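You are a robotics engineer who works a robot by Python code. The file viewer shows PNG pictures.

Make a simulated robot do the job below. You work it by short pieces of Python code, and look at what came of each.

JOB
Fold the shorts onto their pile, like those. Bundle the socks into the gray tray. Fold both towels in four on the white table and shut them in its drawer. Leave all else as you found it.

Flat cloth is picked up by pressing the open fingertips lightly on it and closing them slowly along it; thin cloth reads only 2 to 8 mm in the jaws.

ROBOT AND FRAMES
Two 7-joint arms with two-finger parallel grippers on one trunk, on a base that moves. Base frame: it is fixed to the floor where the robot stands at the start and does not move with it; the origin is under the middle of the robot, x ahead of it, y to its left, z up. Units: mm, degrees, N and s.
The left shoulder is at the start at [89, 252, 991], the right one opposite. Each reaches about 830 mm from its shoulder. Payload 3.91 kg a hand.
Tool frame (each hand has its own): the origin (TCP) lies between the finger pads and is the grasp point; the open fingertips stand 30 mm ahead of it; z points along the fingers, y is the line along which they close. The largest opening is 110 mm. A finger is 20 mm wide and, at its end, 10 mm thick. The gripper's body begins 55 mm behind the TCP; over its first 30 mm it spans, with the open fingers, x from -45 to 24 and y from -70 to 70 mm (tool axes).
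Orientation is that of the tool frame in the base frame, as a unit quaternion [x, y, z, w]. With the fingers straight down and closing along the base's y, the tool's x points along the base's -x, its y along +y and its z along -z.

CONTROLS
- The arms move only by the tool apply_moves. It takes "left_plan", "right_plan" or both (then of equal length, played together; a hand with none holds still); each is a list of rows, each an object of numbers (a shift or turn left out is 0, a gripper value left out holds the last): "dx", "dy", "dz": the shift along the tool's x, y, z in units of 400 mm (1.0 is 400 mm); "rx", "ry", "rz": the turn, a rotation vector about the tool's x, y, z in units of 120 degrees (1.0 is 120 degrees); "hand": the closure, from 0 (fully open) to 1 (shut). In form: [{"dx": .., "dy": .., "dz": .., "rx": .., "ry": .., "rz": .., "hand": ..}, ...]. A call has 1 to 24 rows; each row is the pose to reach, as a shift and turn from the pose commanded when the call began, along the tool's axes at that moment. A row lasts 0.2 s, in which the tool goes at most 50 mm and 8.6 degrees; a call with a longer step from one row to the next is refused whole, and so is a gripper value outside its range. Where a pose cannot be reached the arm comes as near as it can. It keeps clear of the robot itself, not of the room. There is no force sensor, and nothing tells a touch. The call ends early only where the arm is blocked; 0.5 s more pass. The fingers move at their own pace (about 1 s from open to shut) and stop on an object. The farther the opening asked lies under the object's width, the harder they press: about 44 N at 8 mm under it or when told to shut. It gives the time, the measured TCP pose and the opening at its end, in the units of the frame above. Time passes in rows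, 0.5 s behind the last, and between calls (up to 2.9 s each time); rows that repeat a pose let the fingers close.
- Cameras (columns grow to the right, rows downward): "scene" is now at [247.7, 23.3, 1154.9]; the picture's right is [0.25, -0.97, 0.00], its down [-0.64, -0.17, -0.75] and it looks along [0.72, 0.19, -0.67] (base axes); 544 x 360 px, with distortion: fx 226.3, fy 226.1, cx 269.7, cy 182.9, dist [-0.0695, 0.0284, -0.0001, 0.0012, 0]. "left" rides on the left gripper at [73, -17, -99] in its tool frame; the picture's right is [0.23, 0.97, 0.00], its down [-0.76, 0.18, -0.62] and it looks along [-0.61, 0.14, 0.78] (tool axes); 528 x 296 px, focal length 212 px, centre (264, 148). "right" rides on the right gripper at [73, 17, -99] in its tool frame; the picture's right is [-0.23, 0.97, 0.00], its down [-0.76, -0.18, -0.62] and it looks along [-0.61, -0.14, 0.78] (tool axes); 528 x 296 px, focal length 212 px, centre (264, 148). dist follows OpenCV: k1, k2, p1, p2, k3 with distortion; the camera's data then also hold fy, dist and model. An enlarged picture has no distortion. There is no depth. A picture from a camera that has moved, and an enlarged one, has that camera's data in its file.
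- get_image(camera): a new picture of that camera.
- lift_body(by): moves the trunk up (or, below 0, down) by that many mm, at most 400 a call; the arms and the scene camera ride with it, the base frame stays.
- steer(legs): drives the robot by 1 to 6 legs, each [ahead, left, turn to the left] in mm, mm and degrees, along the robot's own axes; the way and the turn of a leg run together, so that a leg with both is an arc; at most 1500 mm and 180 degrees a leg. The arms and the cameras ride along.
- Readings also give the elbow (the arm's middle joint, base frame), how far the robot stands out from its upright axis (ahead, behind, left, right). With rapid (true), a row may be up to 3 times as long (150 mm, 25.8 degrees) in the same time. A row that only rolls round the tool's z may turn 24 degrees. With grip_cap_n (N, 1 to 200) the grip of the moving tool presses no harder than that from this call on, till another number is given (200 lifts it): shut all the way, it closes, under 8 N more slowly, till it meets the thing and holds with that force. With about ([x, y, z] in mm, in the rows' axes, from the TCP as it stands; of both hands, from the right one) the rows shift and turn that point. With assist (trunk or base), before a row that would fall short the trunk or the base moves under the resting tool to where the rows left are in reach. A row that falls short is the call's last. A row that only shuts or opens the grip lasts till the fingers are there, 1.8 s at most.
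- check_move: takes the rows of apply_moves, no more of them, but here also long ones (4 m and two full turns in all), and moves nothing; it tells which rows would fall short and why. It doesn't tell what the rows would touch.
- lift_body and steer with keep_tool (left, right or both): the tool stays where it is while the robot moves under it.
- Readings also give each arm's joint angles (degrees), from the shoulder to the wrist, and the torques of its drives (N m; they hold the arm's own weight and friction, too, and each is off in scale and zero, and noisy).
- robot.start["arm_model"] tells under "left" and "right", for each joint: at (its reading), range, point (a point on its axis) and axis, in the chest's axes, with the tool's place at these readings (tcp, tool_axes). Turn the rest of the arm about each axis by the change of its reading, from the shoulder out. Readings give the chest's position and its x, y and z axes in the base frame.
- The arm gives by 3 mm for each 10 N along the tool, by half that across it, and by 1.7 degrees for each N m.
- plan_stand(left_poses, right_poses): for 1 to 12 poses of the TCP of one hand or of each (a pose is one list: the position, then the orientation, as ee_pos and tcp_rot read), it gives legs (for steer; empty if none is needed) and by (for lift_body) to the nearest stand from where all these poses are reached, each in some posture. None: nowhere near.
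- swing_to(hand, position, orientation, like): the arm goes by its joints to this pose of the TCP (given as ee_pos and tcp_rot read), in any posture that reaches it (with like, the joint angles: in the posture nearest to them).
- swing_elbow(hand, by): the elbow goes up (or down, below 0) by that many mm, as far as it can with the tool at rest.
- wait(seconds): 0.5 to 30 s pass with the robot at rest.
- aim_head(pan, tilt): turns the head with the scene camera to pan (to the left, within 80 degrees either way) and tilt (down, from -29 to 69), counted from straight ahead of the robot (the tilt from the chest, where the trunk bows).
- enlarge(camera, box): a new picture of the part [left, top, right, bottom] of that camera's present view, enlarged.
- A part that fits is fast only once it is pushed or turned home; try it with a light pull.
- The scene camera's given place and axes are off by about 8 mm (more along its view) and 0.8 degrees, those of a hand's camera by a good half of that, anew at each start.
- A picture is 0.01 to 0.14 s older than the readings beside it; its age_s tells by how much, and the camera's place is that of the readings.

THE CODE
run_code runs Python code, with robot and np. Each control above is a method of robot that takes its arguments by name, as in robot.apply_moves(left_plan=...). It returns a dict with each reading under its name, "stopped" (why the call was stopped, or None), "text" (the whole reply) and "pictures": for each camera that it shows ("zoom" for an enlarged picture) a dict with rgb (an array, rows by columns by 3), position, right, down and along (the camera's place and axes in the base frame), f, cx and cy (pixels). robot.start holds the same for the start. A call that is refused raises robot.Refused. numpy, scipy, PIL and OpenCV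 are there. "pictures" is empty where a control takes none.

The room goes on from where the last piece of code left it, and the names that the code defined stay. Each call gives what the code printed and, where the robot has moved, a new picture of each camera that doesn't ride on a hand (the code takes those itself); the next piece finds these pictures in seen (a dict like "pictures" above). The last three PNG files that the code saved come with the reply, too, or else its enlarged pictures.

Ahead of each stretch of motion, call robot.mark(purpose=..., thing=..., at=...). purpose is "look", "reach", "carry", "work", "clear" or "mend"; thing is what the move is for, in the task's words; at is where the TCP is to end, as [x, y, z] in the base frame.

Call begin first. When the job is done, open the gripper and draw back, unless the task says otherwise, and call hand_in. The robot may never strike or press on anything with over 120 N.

Request:
begin()

```text
The code runs in /workdir/runs/start0.
t: 0.0
left_ee_pos: [486.2, 353.5, 947.2]
left_tcp_rot: [-0.001, 1.0, 0.004, -0.002]
left_finger_gap: 110.0
left_joint angles: [4.7, 126.7, 38.2, 105.7, 119.6, -83.2, 35.4]
left_joint torques: [13.14, 7.31, 7.36, -3.01, -0.02, -0.03, -0.02]
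left_elbow: [221.1, 508.2, 1160.8]
right_ee_pos: [470.7, -124.0, 895.0]
right_tcp_rot: [0.002, 1.0, -0.002, 0.004]
right_finger_gap: 110.0
right_joint angles: [116.5, 29.2, -61.4, 111.1, -90.1, 115.4, -100.2]
right_joint torques: [18.95, 0.13, 12.1, 2.21, 0.05, -0.19, -0.4]
right_elbow: [391.1, -391.0, 954.0]
trunk travel left (down, up): [-250.0, 264.0]
robot x, y, heading: [1.3, 1.2, 0.1]
stands out: [540.0, 320.0, 590.0, 460.0]
chest position: [73.1, 0.2, 1003.0]
chest axes: [[0.8068, 0.0, -0.5908], [0.0, 1.0, 0.0], [0.5908, 0.0, 0.8068]]
head pan, tilt: [14.8, 41.8]
at 0 s; pictures: scene
```

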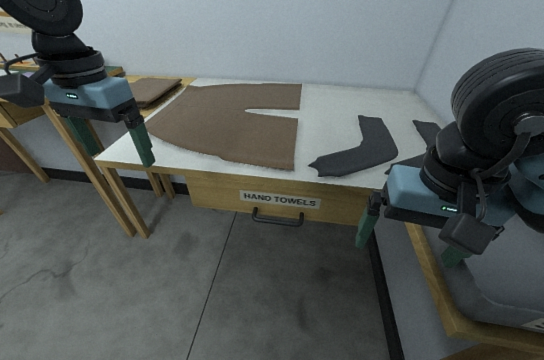

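```python
import pprint
from PIL import Image
s=robot.start
print(s.keys())
print(s['text'] if 'text' in s else '')
pprint.pprint(s['arm_model'])
print({k:(v if k!='rgb' else v.shape) for k,v in s['pictures']['scene'].items()})
def save(p,name,sc=2):
    im=Image.fromarray(p['rgb']); im=im.resize((im.width*sc,im.height*sc),Image.LANCZOS); im.save(name)
for c in ['scene','left','right']:
    r=robot.get_image(camera=c); save(r['pictures'][c],c+'.png')
```

```text
dict_keys(['stopped', 'text', 't', 'left_ee_pos', 'left_tcp_rot', 'left_finger_gap', 'left_joint angles', 'left_joint torques', 'left_elbow', 'right_ee_pos', 'right_tcp_rot', 'right_finger_gap', 'right_joint angles', 'right_joint torques', 'right_elbow', 'trunk travel left (down, up)', 'robot x, y, heading', 'stands out', 'chest position', 'chest axes', 'head pan, tilt', 'pictures', 'arm_model'])
t: 0.0
left_ee_pos: [486.2, 353.5, 947.2]
left_tcp_rot: [-0.001, 1.0, 0.004, -0.002]
left_finger_gap: 110.0
left_joint angles: [4.7, 126.7, 38.2, 105.7, 119.6, -83.2, 35.4]
left_joint torques: [13.14, 7.31, 7.36, -3.01, -0.02, -0.03, -0.02]
left_elbow: [221.1, 508.2, 1160.8]
right_ee_pos: [470.7, -124.0, 895.0]
right_tcp_rot: [0.002, 1.0, -0.002, 0.004]
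right_finger_gap: 110.0
right_joint angles: [116.5, 29.2, -61.4, 111.1, -90.1, 115.4, -100.2]
right_joint torques: [18.95, 0.13, 12.1, 2.21, 0.05, -0.19, -0.4]
right_elbow: [391.1, -391.0, 954.0]
trunk travel left (down, up): [-250.0, 264.0]
robot x, y, heading: [1.3, 1.2, 0.1]
stands out: [540.0, 320.0, 590.0, 460.0]
chest position: [73.1, 0.2, 1003.0]
chest axes: [[0.8068, 0.0, -0.5908], [0.0, 1.0, 0.0], [0.5908, 0.0, 0.8068]]
head pan, tilt: [14.8, 41.8]
{'left': {'at': [4.72, 126.72, 38.17, 105.68, 119.58, -83.18, 35.36],
          'axis': [[0.0, -1.0, 0.0],
                   [0.9966, 0.0, 0.0823],
                   [0.0492, -0.8016, -0.5959],
                   [0.6678, 0.4701, -0.5772],
                   [-0.7284, 0.5724, -0.3766],
                   [-0.463, -0.8164, -0.3453],
                   [-0.5879, -0.0087, 0.8089]],
          'point': [[20.0, 182.0, 0.0],
                    [20.0, 252.0, 0.0],
                    [15.1, 332.0, 59.5],
                    [25.9, 507.7, 215.1],
                    [102.1, 471.6, 273.8],
                    [254.3, 352.0, 352.5],
                    [286.6, 352.5, 308.0]],
          'range': [[-66.0, 170.0],
                    [-23.0, 147.0],
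                    [-147.0, 147.0],
                    [2.0, 144.0],
                    [-164.0, 164.0],
                    [-115.0, 115.0],
                    [-172.0, 172.0]],
          'slides': [False, False, False, False, False, False, False],
          'tcp': [366.0, 353.6, 198.8],
          'tool_axes': [[-0.8089, -0.0015, -0.5879],
                        [-0.0063, 1.0, 0.0061],
                        [0.5879, 0.0087, -0.8089]]},
 'right': {'at': [116.49, 29.16, -61.43, 111.08, -90.09, 115.35, -100.16],
           'axis': [[0.0, -1.0, 0.0],
                    [0.446, 0.0, -0.895],
                    [0.7816, -0.4873, 0.3894],
                    [-0.6002, -0.4175, 0.6822],
                    [-0.1227, 0.8909, 0.4373],
                    [-0.7895, 0.1794, -0.587],
                    [0.596, -0.0044, -0.8029]],
           'point': [[20.0, -182.0, 0.0],
                     [20.0, -252.0, 0.0],
                     [98.0, -300.7, 38.9],
                     [285.2, -391.2, 148.2],
                     [296.9, -308.9, 208.7],
                     [271.2, -122.8, 300.1],
                     [304.0, -123.1, 255.9]],
           'range': [[-66.0, 170.0],
                     [-23.0, 147.0],
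                     [-147.0, 147.0],
                     [2.0, 144.0],
                     [-164.0, 164.0],
                     [-115.0, 115.0],
                     [-172.0, 172.0]],
           'slides': [False, False, False, False, False, False, False],
           'tcp': [384.5, -123.7, 147.5],
           'tool_axes': [[-0.8029, 0.0031, -0.596],
                         [0.0051, 1.0, -0.0016],
                         [0.596, -0.0044, -0.8029]]}}
{'position': array([ 247.7,   23.3, 1154.9]), 'right': array([ 0.2547, -0.967 ,  0.    ]), 'down': array([-0.6447, -0.1698, -0.7454]), 'along': array([ 0.7208,  0.1898, -0.6667]), 'f': 226.3, 'cx': 269.7, 'cy': 182.9, 'fy': 226.1, 'dist': array([-0.0695,  0.0284, -0.0001,  0.0012,  0.    ]), 'model': 'radial', 'age_s': 0.04, 'rgb': (360, 544, 3)}
at 0 s; pictures: scene.png, left.png, right.png
```

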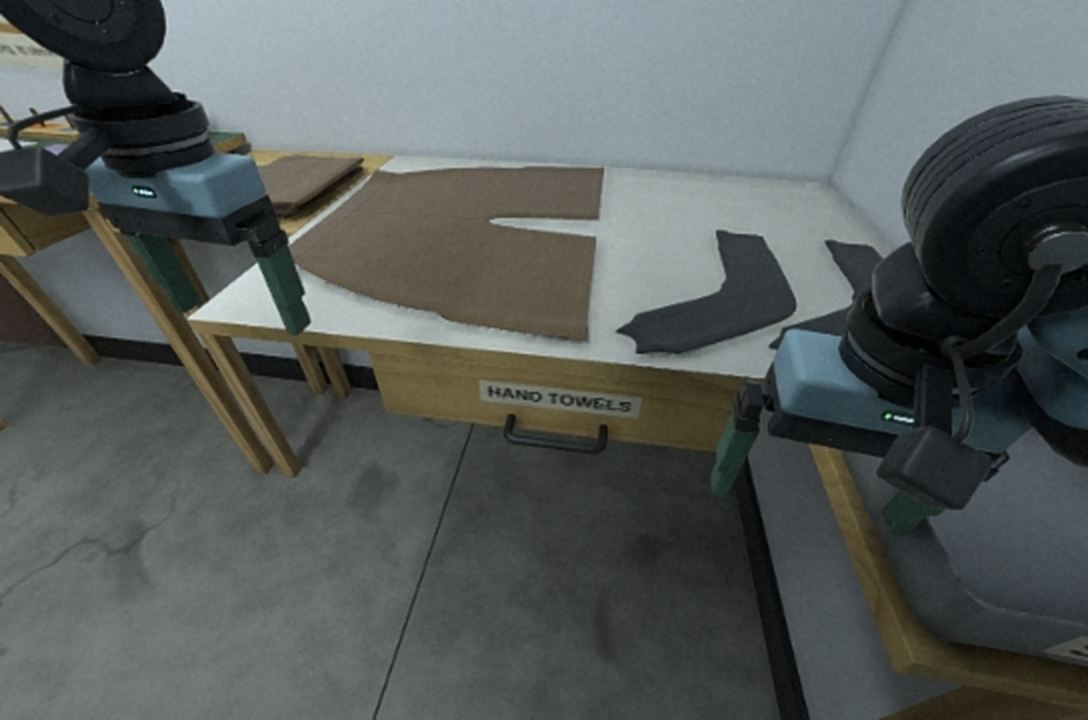

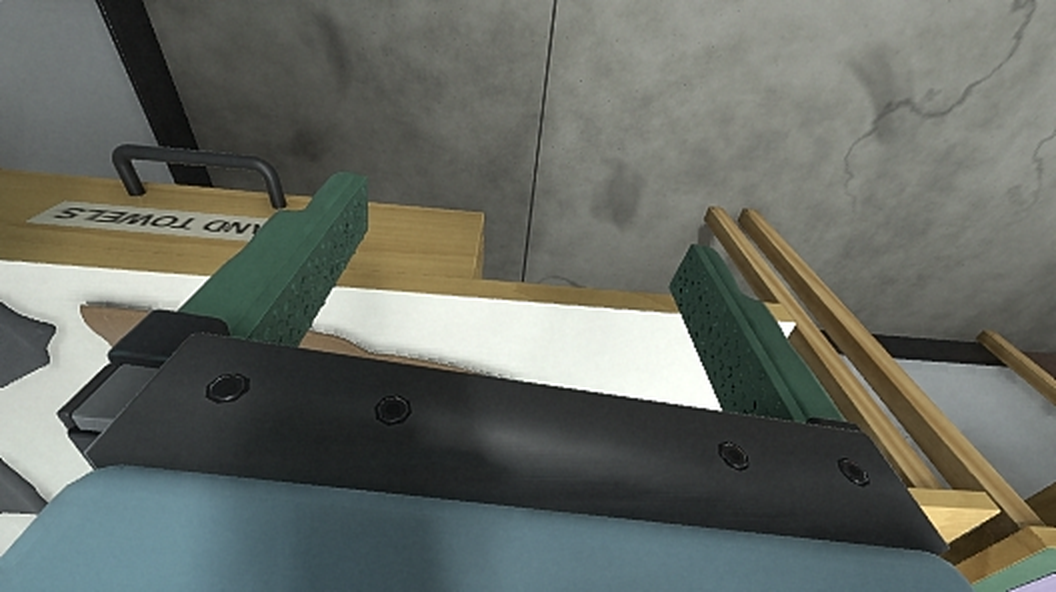

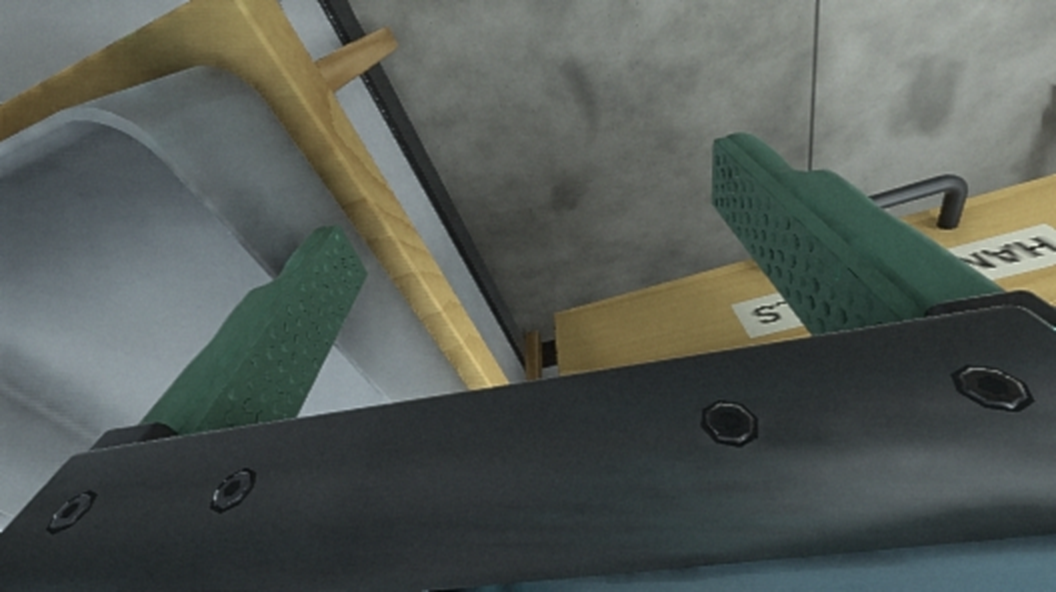

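```python
robot.mark(purpose="look",thing="towels, gray tray and pile",at=[470.7,-124,895])
P={}
P['s0']=robot.get_image(camera='scene')['pictures']['scene']
r=robot.aim_head(pan=-45,tilt=40); P['sR']=robot.get_image(camera='scene')['pictures']['scene']; save(P['sR'],'a.png')
r=robot.aim_head(pan=55,tilt=30); P['sL']=robot.get_image(camera='scene')['pictures']['scene']; save(P['sL'],'b.png')
print(r['text'])
```

```text
t: 3.9
left_ee_pos: [486.2, 353.5, 947.2]
left_tcp_rot: [-0.001, 1.0, 0.004, -0.002]
left_finger_gap: 110.0
left_joint angles: [4.7, 126.7, 38.2, 105.7, 119.6, -83.2, 35.4]
left_joint torques: [13.26, 7.32, 7.37, -2.72, 0.02, -0.01, -0.02]
left_elbow: [221.1, 508.2, 1160.8]
right_ee_pos: [470.7, -124.0, 895.0]
right_tcp_rot: [0.002, 1.0, -0.002, 0.004]
right_finger_gap: 110.0
right_joint angles: [116.5, 29.2, -61.4, 111.1, -90.1, 115.4, -100.2]
right_joint torques: [18.77, 0.59, 12.36, 1.35, -0.13, -0.21, -0.39]
right_elbow: [391.1, -391.0, 954.0]
trunk travel left (down, up): [-250.0, 264.0]
robot x, y, heading: [1.3, 1.2, 0.1]
stands out: [540.0, 320.0, 590.0, 460.0]
chest position: [73.1, 0.2, 1003.0]
chest axes: [[0.8068, 0.0, -0.5908], [0.0, 1.0, 0.0], [0.5908, 0.0, 0.8068]]
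head pan, tilt: [54.9, 30.0]
at 4 s; pictures: scene, a.png, b.png
```

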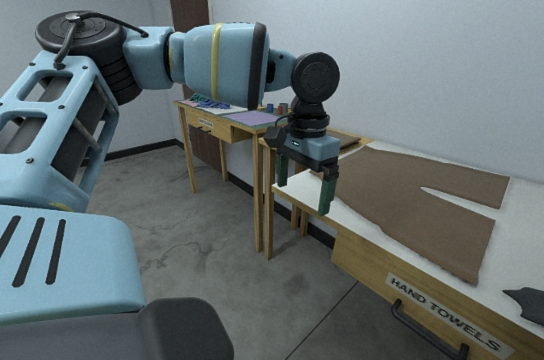

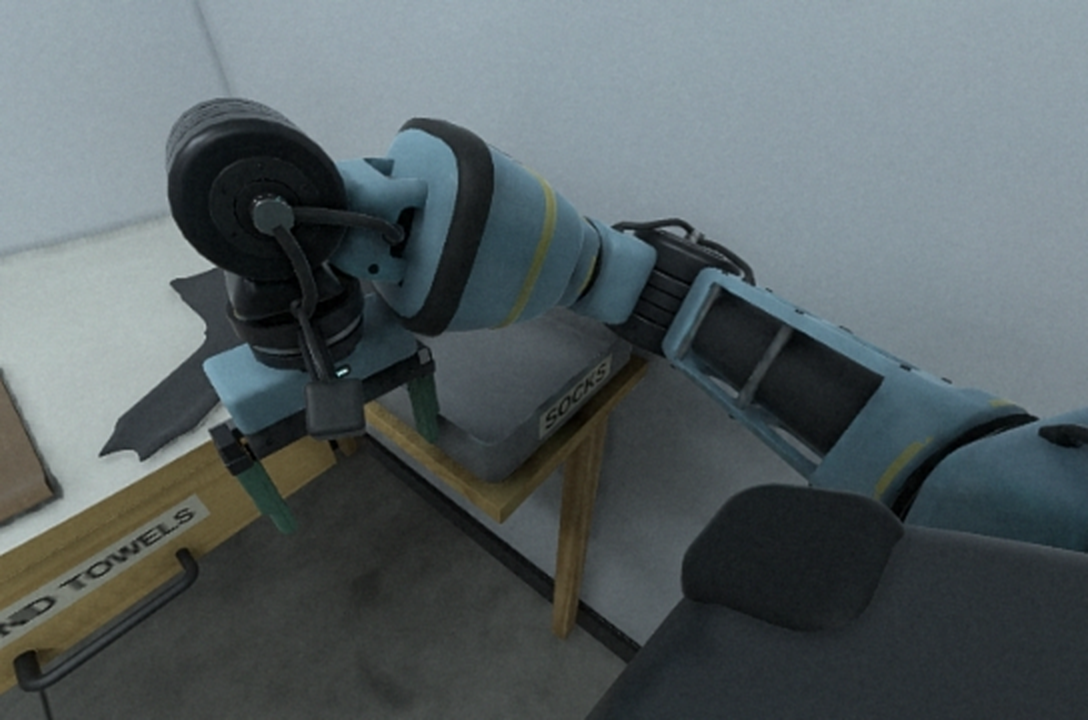

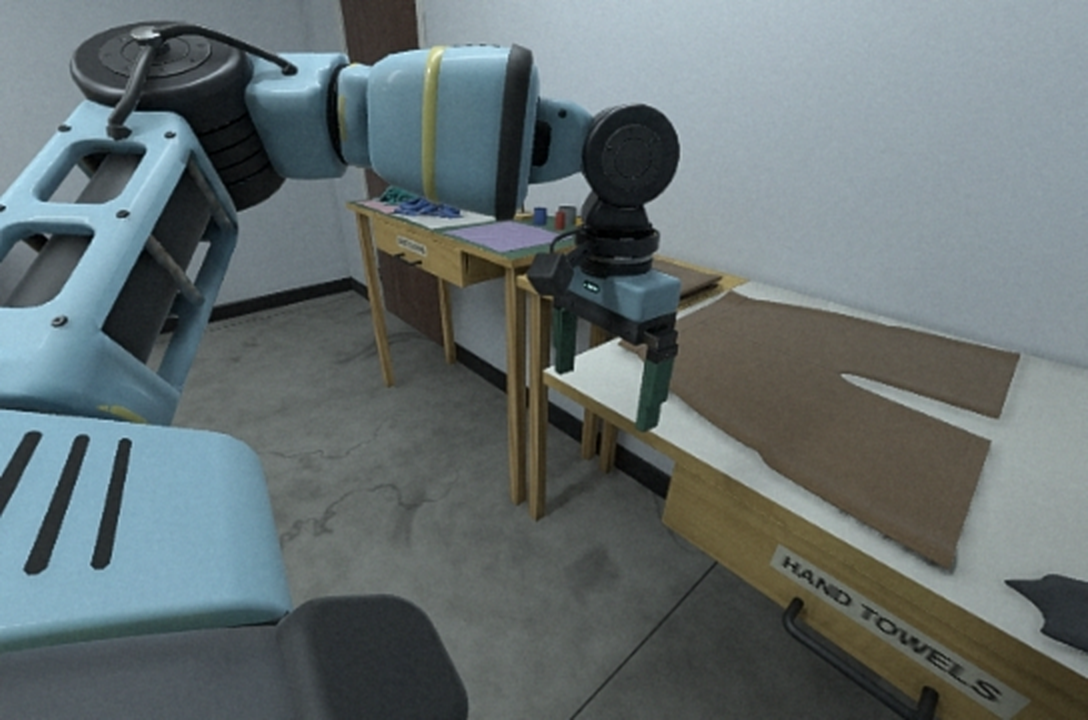

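```python
r=robot.enlarge(camera='scene',box=[160,70,320,170]); z=r['pictures']['zoom']; save(z,'a.png',1); print(z['rgb'].shape, {k:v for k,v in z.items() if k!='rgb'})
r=robot.enlarge(camera='scene',box=[170,85,260,145]); z=r['pictures']['zoom']; save(z,'b.png',1)
r=robot.enlarge(camera='scene',box=[300,110,400,175]); z=r['pictures']['zoom']; save(z,'c.png',1)
```

```text
(358, 544, 3) {'position': array([ 216.3,   81.5, 1174.8]), 'right': array([ 0.8185, -0.5745,  0.    ]), 'down': array([-0.2868, -0.4087, -0.8665]), 'along': array([ 0.4977,  0.7092, -0.4993]), 'f': 749.4, 'cx': 374.6, 'cy': 393.3, 'age_s': 0.033}
at 4 s; pictures: a.png, b.png, c.png
```

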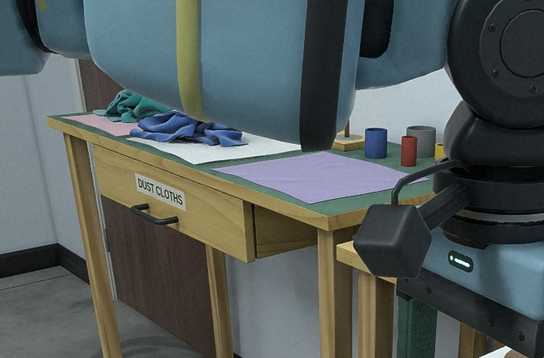

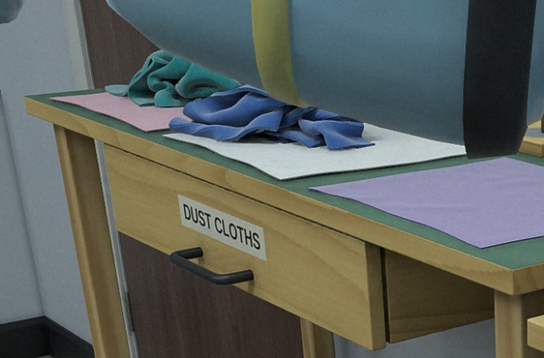

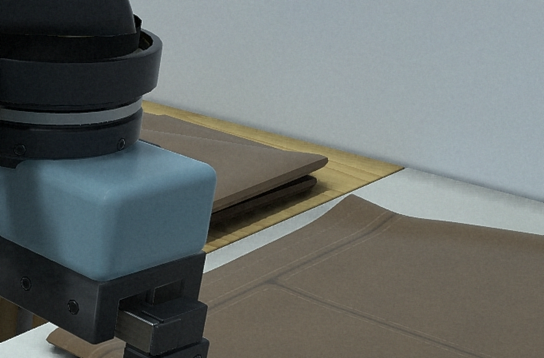

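```python
import cv2
from scipy.spatial.transform import Rotation as Rot, Slerp
from PIL import ImageDraw
np.set_printoptions(precision=1,suppress=True,linewidth=150)
def Kd(p):
    K=np.array([[p['f'],0,p['cx']],[0,p.get('fy',p['f']),p['cy']],[0,0,1.]])
    d=np.array(p['dist'],float) if 'dist' in p and p['dist'] is not None else np.zeros(5)
    return K,d
def Rc(p): return np.array([p['right'],p['down'],p['along']],float).T
def ray(p,u,v):
    K,d=Kd(p)
    n=cv2.undistortPoints(np.array([[[u,v]]],float),K,d)[0,0]
    w=Rc(p)@np.array([n[0],n[1],1.]); return np.array(p['position'],float),w/np.linalg.norm(w)
def onz(p,u,v,z):
    o,w=ray(p,u,v); return o+w*(z-o[2])/w[2]
def proj(p,X):
    X=np.atleast_2d(np.array(X,float)); c=(X-np.array(p['position']))@Rc(p)
    K,d=Kd(p); x=c[:,0]/c[:,2]; y=c[:,1]/c[:,2]; r2=x*x+y*y
    rad=1+d[0]*r2+d[1]*r2**2+d[4]*r2**3
    xd=x*rad+2*d[2]*x*y+d[3]*(r2+2*x*x); yd=y*rad+d[2]*(r2+2*y*y)+2*d[3]*x*y
    uv=np.stack([K[0,0]*xd+K[0,2],K[1,1]*yd+K[1,2]],1); uv[c[:,2]<=1]=-1e4
    return uv
def tri(*obs):
    A=np.zeros((3,3));b=np.zeros(3);L=[]
    for p,u,v in obs:
        o,w=ray(p,u,v); M=np.eye(3)-np.outer(w,w); A+=M;b+=M@o;L.append((o,M))
    X=np.linalg.solve(A,b); return X,[round(float(np.linalg.norm(M@(X-o))),1) for o,M in L]
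def top(p,z,xr,yr,s=1.0,name=None,grid=50,gain=1.0,pts=None):
    # top view: up = +x, left = +y
    H=int((xr[1]-xr[0])*s);W=int((yr[1]-yr[0])*s)
    xs=xr[1]-(np.arange(H)+.5)/s; ys=yr[1]-(np.arange(W)+.5)/s
    X,Y=np.meshgrid(xs,ys,indexing='ij')
    out=np.zeros((H,W,3),np.uint8)
    for q in (p if isinstance(p,list) else [p]):
        uv=proj(q,np.stack([X.ravel(),Y.ravel(),np.full(X.size,z)],1)).reshape(H,W,2).astype(np.float32)
        im=cv2.remap(q['rgb'],uv[...,0],uv[...,1],cv2.INTER_CUBIC)
        h,w=q['rgb'].shape[:2]
        m=(uv[...,0]>=0)&(uv[...,0]<=w-1)&(uv[...,1]>=0)&(uv[...,1]<=h-1)
        out[m]=im[m]
    out=np.clip(out*float(gain),0,255).astype(np.uint8)
    I=Image.fromarray(out); D=ImageDraw.Draw(I,'RGBA')
    if grid:
        for x in range(int(np.ceil(xr[0]/grid))*grid,int(xr[1])+1,grid):
            r=(xr[1]-x)*s; D.line([(0,r),(W,r)],fill=(255,255,0,110 if x%100==0 else 45)); D.text((2,r+1),str(x),fill=(255,0,0,255))
        for y in range(int(np.ceil(yr[0]/grid))*grid,int(yr[1])+1,grid):
            c=(yr[1]-y)*s; D.line([(c,0),(c,H)],fill=(255,255,0,110 if y%100==0 else 45)); D.text((c+2,2),str(y),fill=(255,0,0,255))
    for q in (pts or []):
        c=(yr[1]-q[1])*s;r=(xr[1]-q[0])*s; D.ellipse([c-3,r-3,c+3,r+3],outline=(0,255,255,255))
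    if name: I.save(name)
    return out
def pic(c): return robot.get_image(camera=c)['pictures'][c]
def zoom(c,box): return robot.enlarge(camera=c,box=[int(b) for b in box])['pictures']['zoom']
P['l0']=pic('left');P['r0']=pic('right')
# front-left corner of white table top
print(tri((P['s0'],188/2,320/2),(P['l0'],797/2,322/2),(P['sL'],546/2,370/2)))
# near hem corner of shorts
print(tri((P['s0'],587/2,340/2),(P['l0'],80/2,304/2),(P['sL'],953/2,570/2)))
# sock toe tip
print(tri((P['s0'],616/2,331/2),(P['l0'],57/2,325/2),(P['sL'],1005/2,581/2),(P['sR'],99/2,456/2)))
# drawer lower-left
print(tri((P['s0'],386/2,411/2),(P['l0'],484/2,212/2),(P['sL'],664/2,521/2)))
```

```text
(array([556.3, 549.5, 838.5]), [3.6, 2.5, 3.6])
(array([672.3,  73.5, 813.1]), [4.3, 2.5, 3.7])
(array([702.3,  45. , 814.8]), [0.2, 6.9, 7.8, 12.4])
(array([606.4, 339.5, 680.5]), [5.3, 1.9, 5.9])
at 4 s; pictures: none, as the robot has not moved
```

```python
top(P['s0'],815,(300,1400),(-600,1000),0.65,'a.png',gain=1.3)
top(P['sL'],815,(300,1400),(-300,2300),0.45,'b.png',gain=1.3)
top(P['sR'],815,(100,1400),(-800,400),0.65,'c.png',gain=1.3)
```

```text
at 4 s; pictures: a.png, b.png, c.png
```

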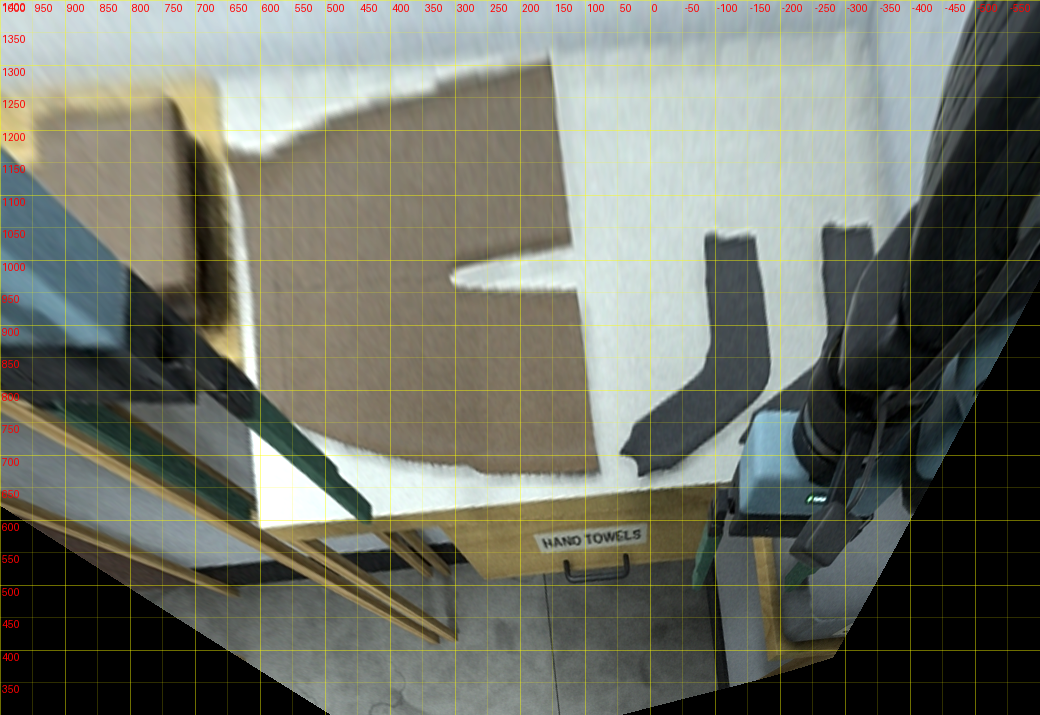

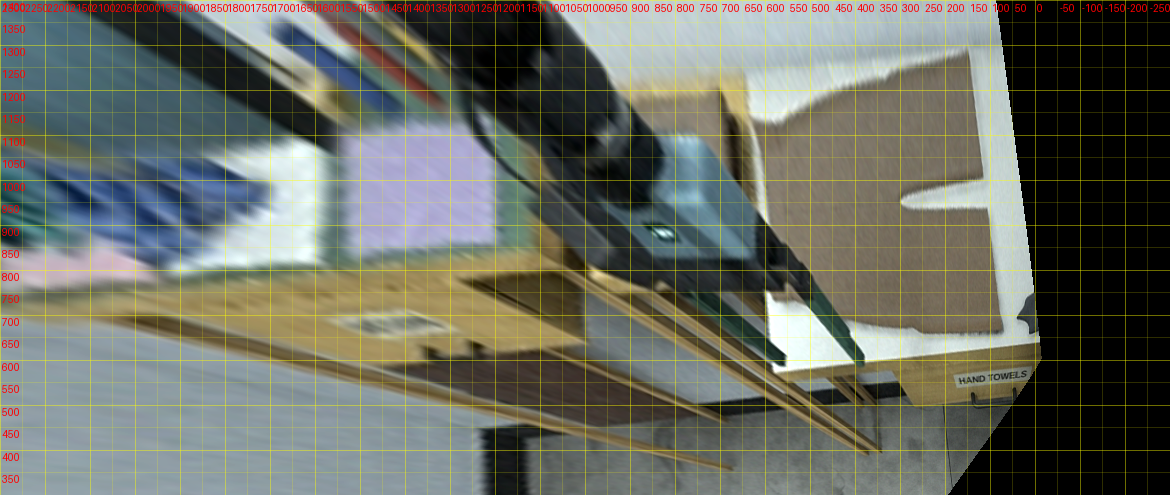

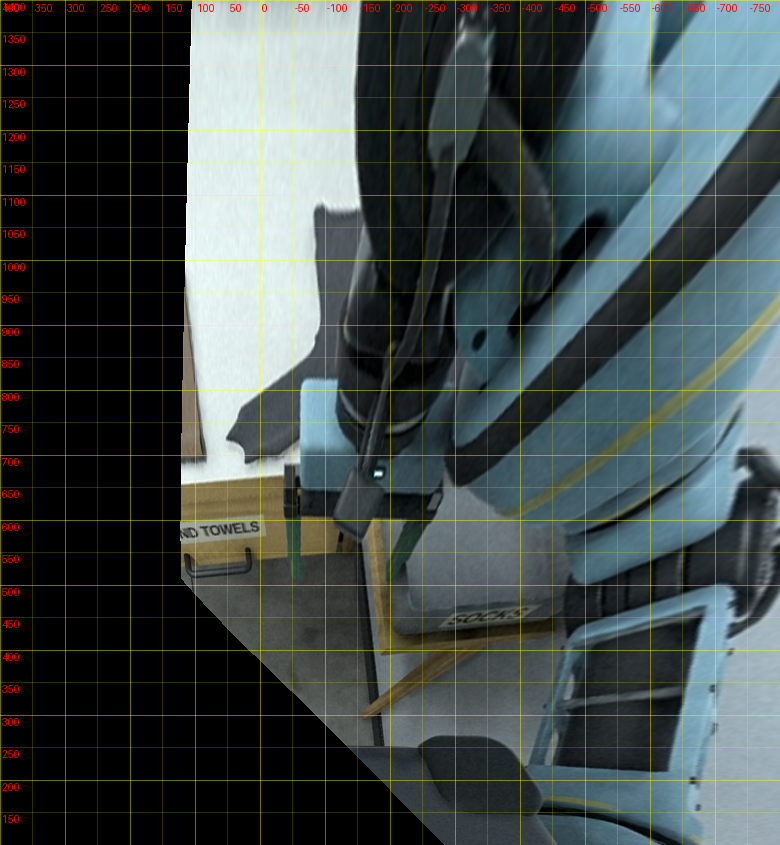

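```python
print('skirting',onz(P['s0'],740/2,520/2,0),onz(P['s0'],783/2,718/2,0),onz(P['sR'],380/2,465/2,0),onz(P['sR'],625/2,660/2,0))
print('far skirting',onz(P['s0'],110/2,358/2,0),onz(P['s0'],370/2,390/2,0),onz(P['sL'],660/2,497/2,0))
print('legs',onz(P['s0'],290/2,476/2,0),onz(P['s0'],262/2,472/2,0),onz(P['sR'],563/2,638/2,0), onz(P['sL'],538/2,520/2,0), onz(P['sL'],520/2,503/2,0), onz(P['sL'],388/2,386/2,0))
qd=[0,1,0,0]
def tq(pitch):  # fingers leaning forward by pitch
    return list((Rot.from_euler('y',-pitch,degrees=True)*Rot.from_quat(qd)).as_quat())
for pt in [0,30,45]:
    r=robot.plan_stand(left_poses=[[1160,600,845]+tq(pt)],right_poses=[[1290,170,845]+tq(pt)]); print(pt,r['text'])
```

```text
skirting [1010.9 -357.8    0. ] [ 556.9 -420.6    0. ] [1210.6 -333.1    0. ] [ 325.4 -440.8    0. ]
far skirting [1095.2 2061.4    0. ] [1210.7  916.1    0. ] [1204.8  760.     0. ]
legs [811.  962.7   0. ] [ 799.4 1058.1    0. ] [ 457.3 -375.8    0. ] [800.6 922.4   0. ] [ 792.5 1018.4    0. ] [ 671.3 2012.1    0. ]
0 legs: None
by: None
30 legs: [[525.0, 375.0, 0.0], [0.0, 0.0, 15.0]]
by: 100.0
45 legs: [[525.0, 300.0, 0.0], [0.0, 0.0, 15.0]]
by: 100.0
at 4 s; pictures: scene
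```

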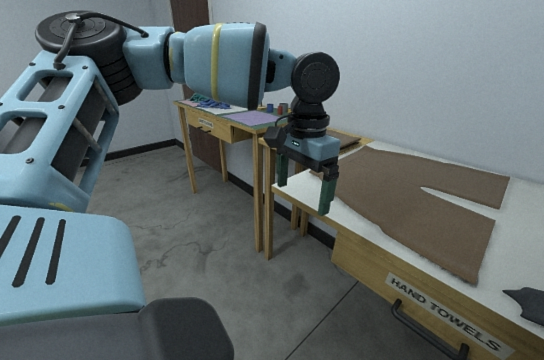

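```python
robot.mark(purpose="look",thing="room between the base and the white table",at=[470.7,-124,895])
r=robot.aim_head(pan=5,tilt=69); P['sD']=pic('scene'); save(P['sD'],'a.png'); print(r['text'])
print({k:v for k,v in P['sD'].items() if k!='rgb'})
top(P['sD'],0,(-400,1200),(-700,1100),0.55,'b.png',gain=1.3)
```

```text
t: 5.4
left_ee_pos: [486.2, 353.6, 947.2]
left_tcp_rot: [-0.001, 1.0, 0.004, -0.002]
left_finger_gap: 110.0
left_joint angles: [4.7, 126.7, 38.2, 105.7, 119.6, -83.2, 35.4]
left_joint torques: [13.27, 7.29, 7.39, -3.0, 0.01, -0.04, -0.03]
left_elbow: [221.1, 508.2, 1160.8]
right_ee_pos: [470.7, -124.0, 895.0]
right_tcp_rot: [0.002, 1.0, -0.002, 0.004]
right_finger_gap: 110.0
right_joint angles: [116.5, 29.2, -61.4, 111.1, -90.1, 115.4, -100.2]
right_joint torques: [18.97, 0.44, 11.57, 1.58, -0.16, -0.14, -0.41]
right_elbow: [391.1, -391.0, 954.0]
trunk travel left (down, up): [-250.0, 264.0]
robot x, y, heading: [1.3, 1.2, 0.1]
stands out: [540.0, 320.0, 590.0, 460.0]
chest position: [73.1, 0.2, 1003.0]
chest axes: [[0.8068, 0.0, -0.5908], [0.0, 1.0, 0.0], [0.5908, 0.0, 0.8068]]
head pan, tilt: [5.0, 68.8]
{'position': array([ 218.6,    5.2, 1118.6]), 'right': array([ 0.1, -1. ,  0. ]), 'down': array([-0.9, -0.1, -0.4]), 'along': array([ 0.4,  0. , -0.9]), 'f': 226.3, 'cx': 269.7, 'cy': 182.9, 'fy': 226.1, 'dist': array([-0.1,  0. , -0. ,  0. ,  0. ]), 'model': 'radial', 'age_s': 0.046}
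at 5 s; pictures: scene, a.png, b.png
```

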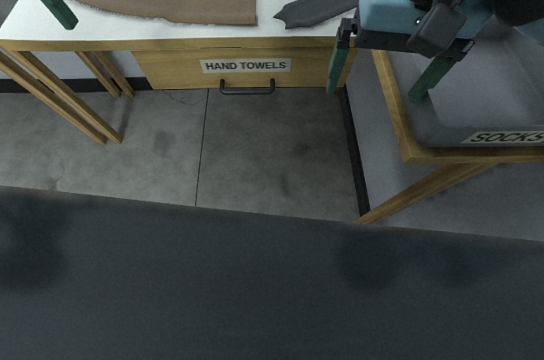

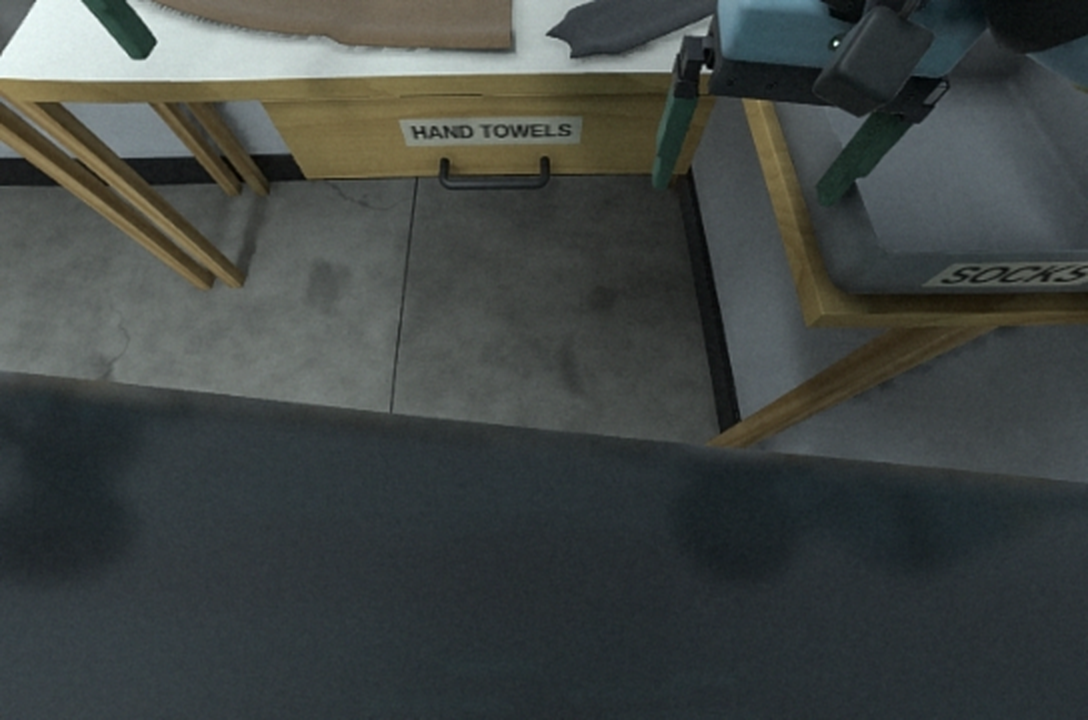

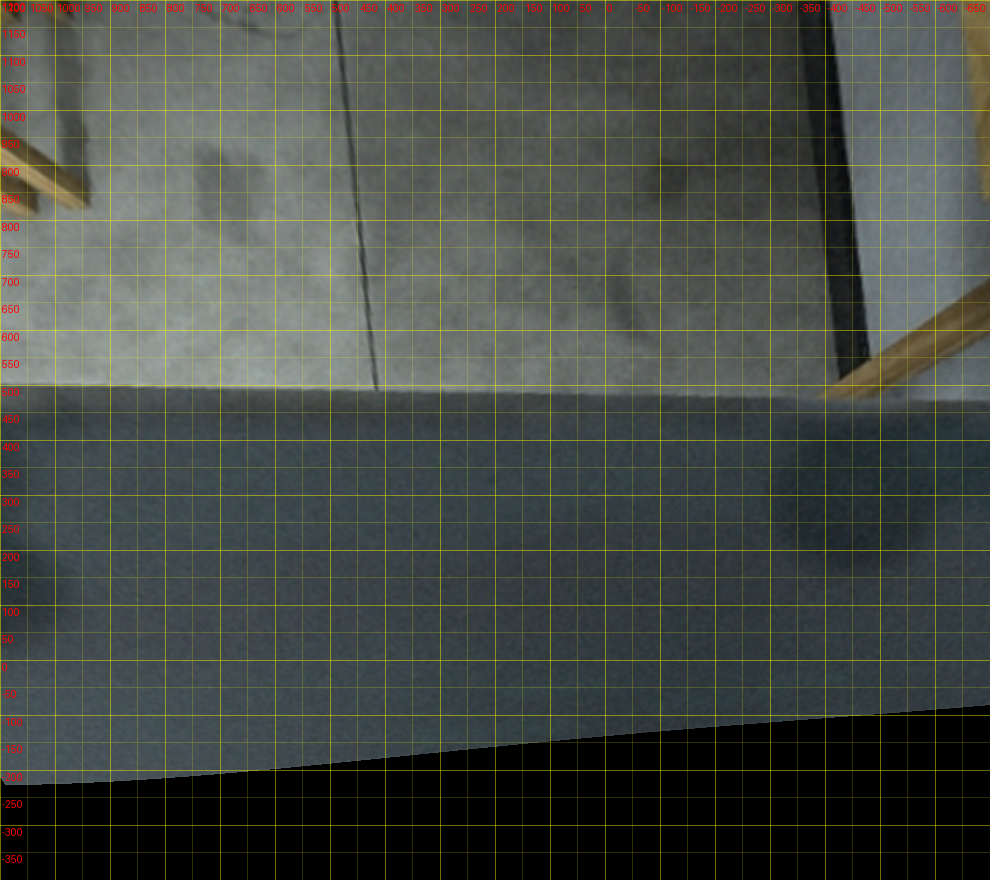

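```python
AM=robot.start['arm_model']
def fk_chest(side,q):
    m=AM[side]; R=np.eye(3); t=np.zeros(3); pts=[];axs=[]
    for i in range(7):
        a=np.array(m['axis'][i]);a=a/np.linalg.norm(a);p=np.array(m['point'][i])
        pts.append(R@p+t);axs.append(R@a)
        Ri=Rot.from_rotvec(a*np.radians(q[i]-m['at'][i])).as_matrix()
        t=R@(p-Ri@p)+t; R=R@Ri
    T=np.array(m['tool_axes']).T; U,_,V=np.linalg.svd(T); T=U@V
    return R@np.array(m['tcp'])+t, R@T, np.array(pts), np.array(axs)
S=r
def chest(S): return np.array(S['chest position']), np.array(S['chest axes']).T
def fk(side,q,ch=None):
    c,C=ch or chest(S); p,R,pts,axs=fk_chest(side,q)
    return c+C@p, C@R, c+pts@C.T, axs@C.T
for sd in ['left','right']:
    p,R,pts,_=fk(sd,S[sd+'_joint angles']); print(p,Rot.from_matrix(R).as_quat().round(3)*100); print(pts)
def relrow(p0,R0,p,R,hand=None):
    d=R0.T@(np.array(p,float)-p0)/400; rv=Rot.from_matrix(R0.T@R).as_rotvec(degrees=True)/120
    o=dict(dx=float(d[0]),dy=float(d[1]),dz=float(d[2]),rx=float(rv[0]),ry=float(rv[1]),rz=float(rv[2]))
    if hand is not None:o['hand']=float(hand)
    return o
def pose(sd,S_=None):
    S_=S_ or S
    return np.array(S_[sd+'_ee_pos']),Rot.from_quat(S_[sd+'_tcp_rot']).as_matrix()
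for P_ in [[2000,300,845],[1290,170,845],[1500,170,845],[-1500,300,845],[400,1800,845],[400,-900,845],[1200,-250,845]]:
    print(P_,robot.plan_stand(left_poses=[P_+qd])['text'].replace('\n',' '))
p0,R0=pose('left')
for z in [800,650,450]:
    rows=[relrow(p0,R0,[400,100,z],R0)]+[relrow(p0,R0,[x,60,z],R0) for x in range(350,-101,-50)]
    print(z,robot.check_move(left_plan=rows)['text'])
```

```text
[485.7 353.7 947.1] [ -0.1 100.    0.4  -0.2]
[[  89.2  182.2  991.2]
 [  89.2  252.2  991.2]
 [ 120.4  332.2 1042. ]
 [ 221.1  508.  1161.1]
 [ 317.2  471.8 1163.5]
 [ 486.5  352.2 1137.1]
 [ 486.2  352.6 1082.1]]
[ 470.5 -123.9  895.1] [  0.1 100.   -0.2   0.4]
[[  89.2 -181.8  991.2]
 [  89.2 -251.8  991.2]
 [ 175.1 -300.6  976.5]
 [ 390.7 -391.2  954.2]
 [ 435.9 -309.   996.1]
 [ 469.2 -122.9 1085.1]
 [ 469.5 -123.2 1030.1]]
[2000, 300, 845] legs: None by: None
[1290, 170, 845] legs: [[450.0, 75.0, 0.0], [0.0, 0.0, -60.0]] by: 100.0
[1500, 170, 845] legs: None by: None
[-1500, 300, 845] legs: [[-1125.0, -75.0, 0.0]] by: 0.0
[400, 1800, 845] legs: [[225.0, 1050.0, 0.0]] by: 0.0
[400, -900, 845] legs: None by: None
[1200, -250, 845] legs: [[450.0, -75.0, 0.0], [0.0, 0.0, -60.0]] by: 100.0
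800 left hand would fall short: row 2, 3, 4, 5, 6, 7, 8, 9, 10, 11 (row 2: joint 2 at its end (1 is at the shoulder); short by 66.0 mm and 0.0 degrees; the last pose is in reach with the trunk moved by -200.0 mm; with assist the robot looks for a place from which the rows are in reach)
650 left hand would fall short: row 1, 2, 3, 4, 5, 6, 7, 8, 9, 10, 11 (row 1: joint 1, 2 at its end (1 is at the shoulder); short by 17.0 mm and 0.0 degrees; no clear posture reaches the last pose from here; it does with the base 141.0 mm ahead and -141.0 to the left and the trunk moved by -150.0; with assist the robot looks for a place from which the rows are in reach)
450 left hand would fall short: row 1, 2, 3, 4, 5, 6, 7, 8, 9, 10, 11 (row 1: joint 1, 2 at its end (1 is at the shoulder); short by 124.0 mm and 0.0 degrees; no clear posture reaches the last pose from here; it does with the base 0.0 mm ahead and -200.0 to the left; with assist the robot looks for a place from which the rows are in reach)
at 5 s; pictures: scene
```

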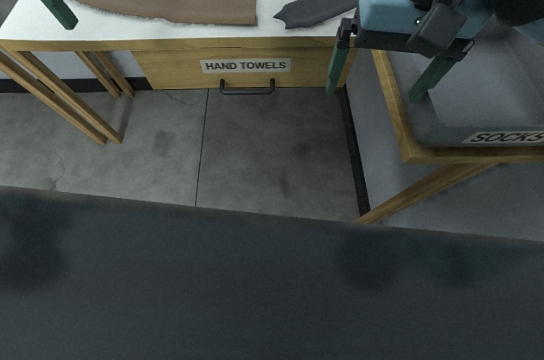

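```python
def Rt(zdir,ydir):
    z=np.array(zdir,float);z/=np.linalg.norm(z);y=np.array(ydir,float);y-=z*(y@z);y/=np.linalg.norm(y)
    return np.array([np.cross(y,z),y,z]).T
p0,R0=pose('right')
import time
t0=time.time()
for z in [850,750,650]:
  for x in [250,200,150,100,50,0,-50]:
    R=Rt([-1,0.3,-0.6],[0,1,0])
    print(z,x,robot.check_move(right_plan=[relrow(p0,R0,[x,0,z],R,1)])['text'][26:260])
print(time.time()-t0)
```

```text
850 250 
850 200 
850 150 t: row 1 (row 1: the arm would meet the robot's body; short by 47.0 mm and 9.0 degrees; the last pose is in reach with the trunk moved by 50.0 mm; with assist the robot looks for a place from which the rows are in reach)
850 100 t: row 1 (row 1: the arm would meet the robot's body; short by 149.0 mm and 23.0 degrees; the last pose is in reach with the trunk moved by 100.0 mm; with assist the robot looks for a place from which the rows are in reach)
850 50 t: row 1 (row 1: the arm would meet the robot's body; short by 222.0 mm and 31.0 degrees; the last pose is in reach with the trunk moved by 200.0 mm; with assist the robot looks for a place from which the rows are in reach)
850 0 t: row 1 (row 1: the arm would meet the robot's body; short by 284.0 mm and 36.0 degrees; no clear posture reaches the last pose from here; it does with the base -71.0 mm ahead and 71.0 to the left and the trunk moved by 150.0; with a
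850 -50 t: row 1 (row 1: the arm would meet the robot's body; short by 342.0 mm and 39.0 degrees; no clear posture reaches the last pose from here; it does with the base 200.0 mm ahead and 0.0 to the left and the trunk moved by -150.0; with a
750 250 
750 200 
750 150 
750 100 
750 50 t: row 1 (row 1: the arm would meet the robot's body; short by 139.0 mm and 18.0 degrees; the last pose is in reach with the trunk moved by 100.0 mm; with assist the robot looks for a place from which the rows are in reach)
750 0 t: row 1 (row 1: the arm would meet the robot's body; short by 234.0 mm and 28.0 degrees; no clear posture reaches the last pose from here; it does with the base -100.0 mm ahead and 0.0 to the left; with assist the robot looks for a p
750 -50 t: row 1 (row 1: the arm would meet the robot's body; short by 306.0 mm and 34.0 degrees; no clear posture reaches the last pose from here; it does with the base -71.0 mm ahead and 71.0 to the left and the trunk moved by 150.0; with a
650 250 
650 200 
650 150 
650 100 
650 50 
650 0 t: row 1 (row 1: the arm would meet the robot's body; short by 102.0 mm and 11.0 degrees; no clear posture reaches the last pose from here; it does with the base -71.0 mm ahead and 71.0 to the left; it does with the tool turned by [-3
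650 -50 t: row 1 (row 1: the arm would meet the robot's body; short by 238.0 mm and 24.0 degrees; no clear posture reaches the last pose from here; it does with the base -71.0 mm ahead and 71.0 to the left; with assist the robot looks for a p
3.5902841091156006
at 5 s; pictures: scene
```

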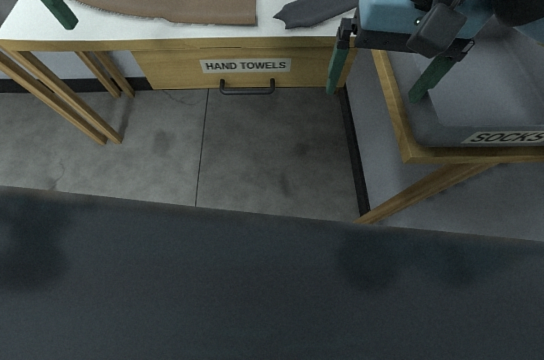

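```python
robot.mark(purpose="reach",thing="shorts",at=[700,330,1100])
r=robot.lift_body(by=200); print(r['text'])
r=robot.steer(legs=[[230,430,5.8]]); print(r['text'])
S=robot.aim_head(pan=0,tilt=52)
P['s1']=pic('scene');P['l1']=pic('left');P['r1']=pic('right')
save(P['s1'],'a.png');save(P['l1'],'b.png');save(P['r1'],'c.png')
```

```text
t: 8.5
left_ee_pos: [486.2, 353.7, 1145.6]
left_tcp_rot: [0.0, 1.0, 0.005, -0.004]
left_finger_gap: 110.0
left_joint angles: [-14.1, 135.0, 34.1, 95.9, 124.8, -78.8, 28.6]
left_joint torques: [15.67, 6.03, 7.3, -3.12, -0.05, 0.05, 0.02]
left_elbow: [208.0, 474.8, 1382.1]
right_ee_pos: [471.3, -123.3, 1093.6]
right_tcp_rot: [0.002, 1.0, -0.003, 0.002]
right_finger_gap: 110.0
right_joint angles: [104.4, 28.2, -66.1, 101.6, -91.7, 111.8, -108.0]
right_joint torques: [19.48, 0.19, 12.02, 1.85, 0.01, -0.1, -0.42]
right_elbow: [353.0, -384.9, 1171.0]
trunk travel left (down, up): [-450.0, 64.0]
robot x, y, heading: [1.4, 1.2, 0.1]
stands out: [540.0, 280.0, 560.0, 460.0]
chest position: [28.8, 0.0, 1199.3]
chest axes: [[0.936, -0.0001, -0.3521], [0.0, 1.0, -0.0001], [0.3521, 0.0001, 0.936]]
head pan, tilt: [5.0, 68.8]
t: 12.6
left_ee_pos: [659.2, 840.6, 1146.2]
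left_tcp_rot: [-0.051, 0.999, 0.004, -0.003]
left_finger_gap: 110.0
left_joint angles: [-13.9, 135.0, 34.1, 96.0, 124.8, -78.8, 28.7]
left_joint torques: [15.65, 6.67, 7.14, -3.49, 0.04, -0.04, -0.03]
left_elbow: [368.9, 933.0, 1382.2]
right_ee_pos: [691.9, 364.1, 1094.3]
right_tcp_rot: [-0.049, 0.999, -0.002, 0.003]
right_finger_gap: 110.0
right_joint angles: [104.4, 28.2, -66.0, 101.7, -91.7, 111.8, -107.9]
right_joint torques: [19.73, 0.26, 12.61, 2.2, -0.03, -0.14, -0.37]
right_elbow: [600.0, 91.1, 1172.0]
trunk travel left (down, up): [-450.0, 64.0]
robot x, y, heading: [213.4, 438.2, 5.9]
stands out: [540.0, 280.0, 560.0, 460.0]
chest position: [239.6, 442.8, 1199.4]
chest axes: [[0.9311, 0.0941, -0.3525], [-0.1009, 0.9949, -0.0009], [0.3506, 0.0364, 0.9358]]
head pan, tilt: [5.0, 68.8]
at 14 s; pictures: scene, a.png, b.png, c.png
```

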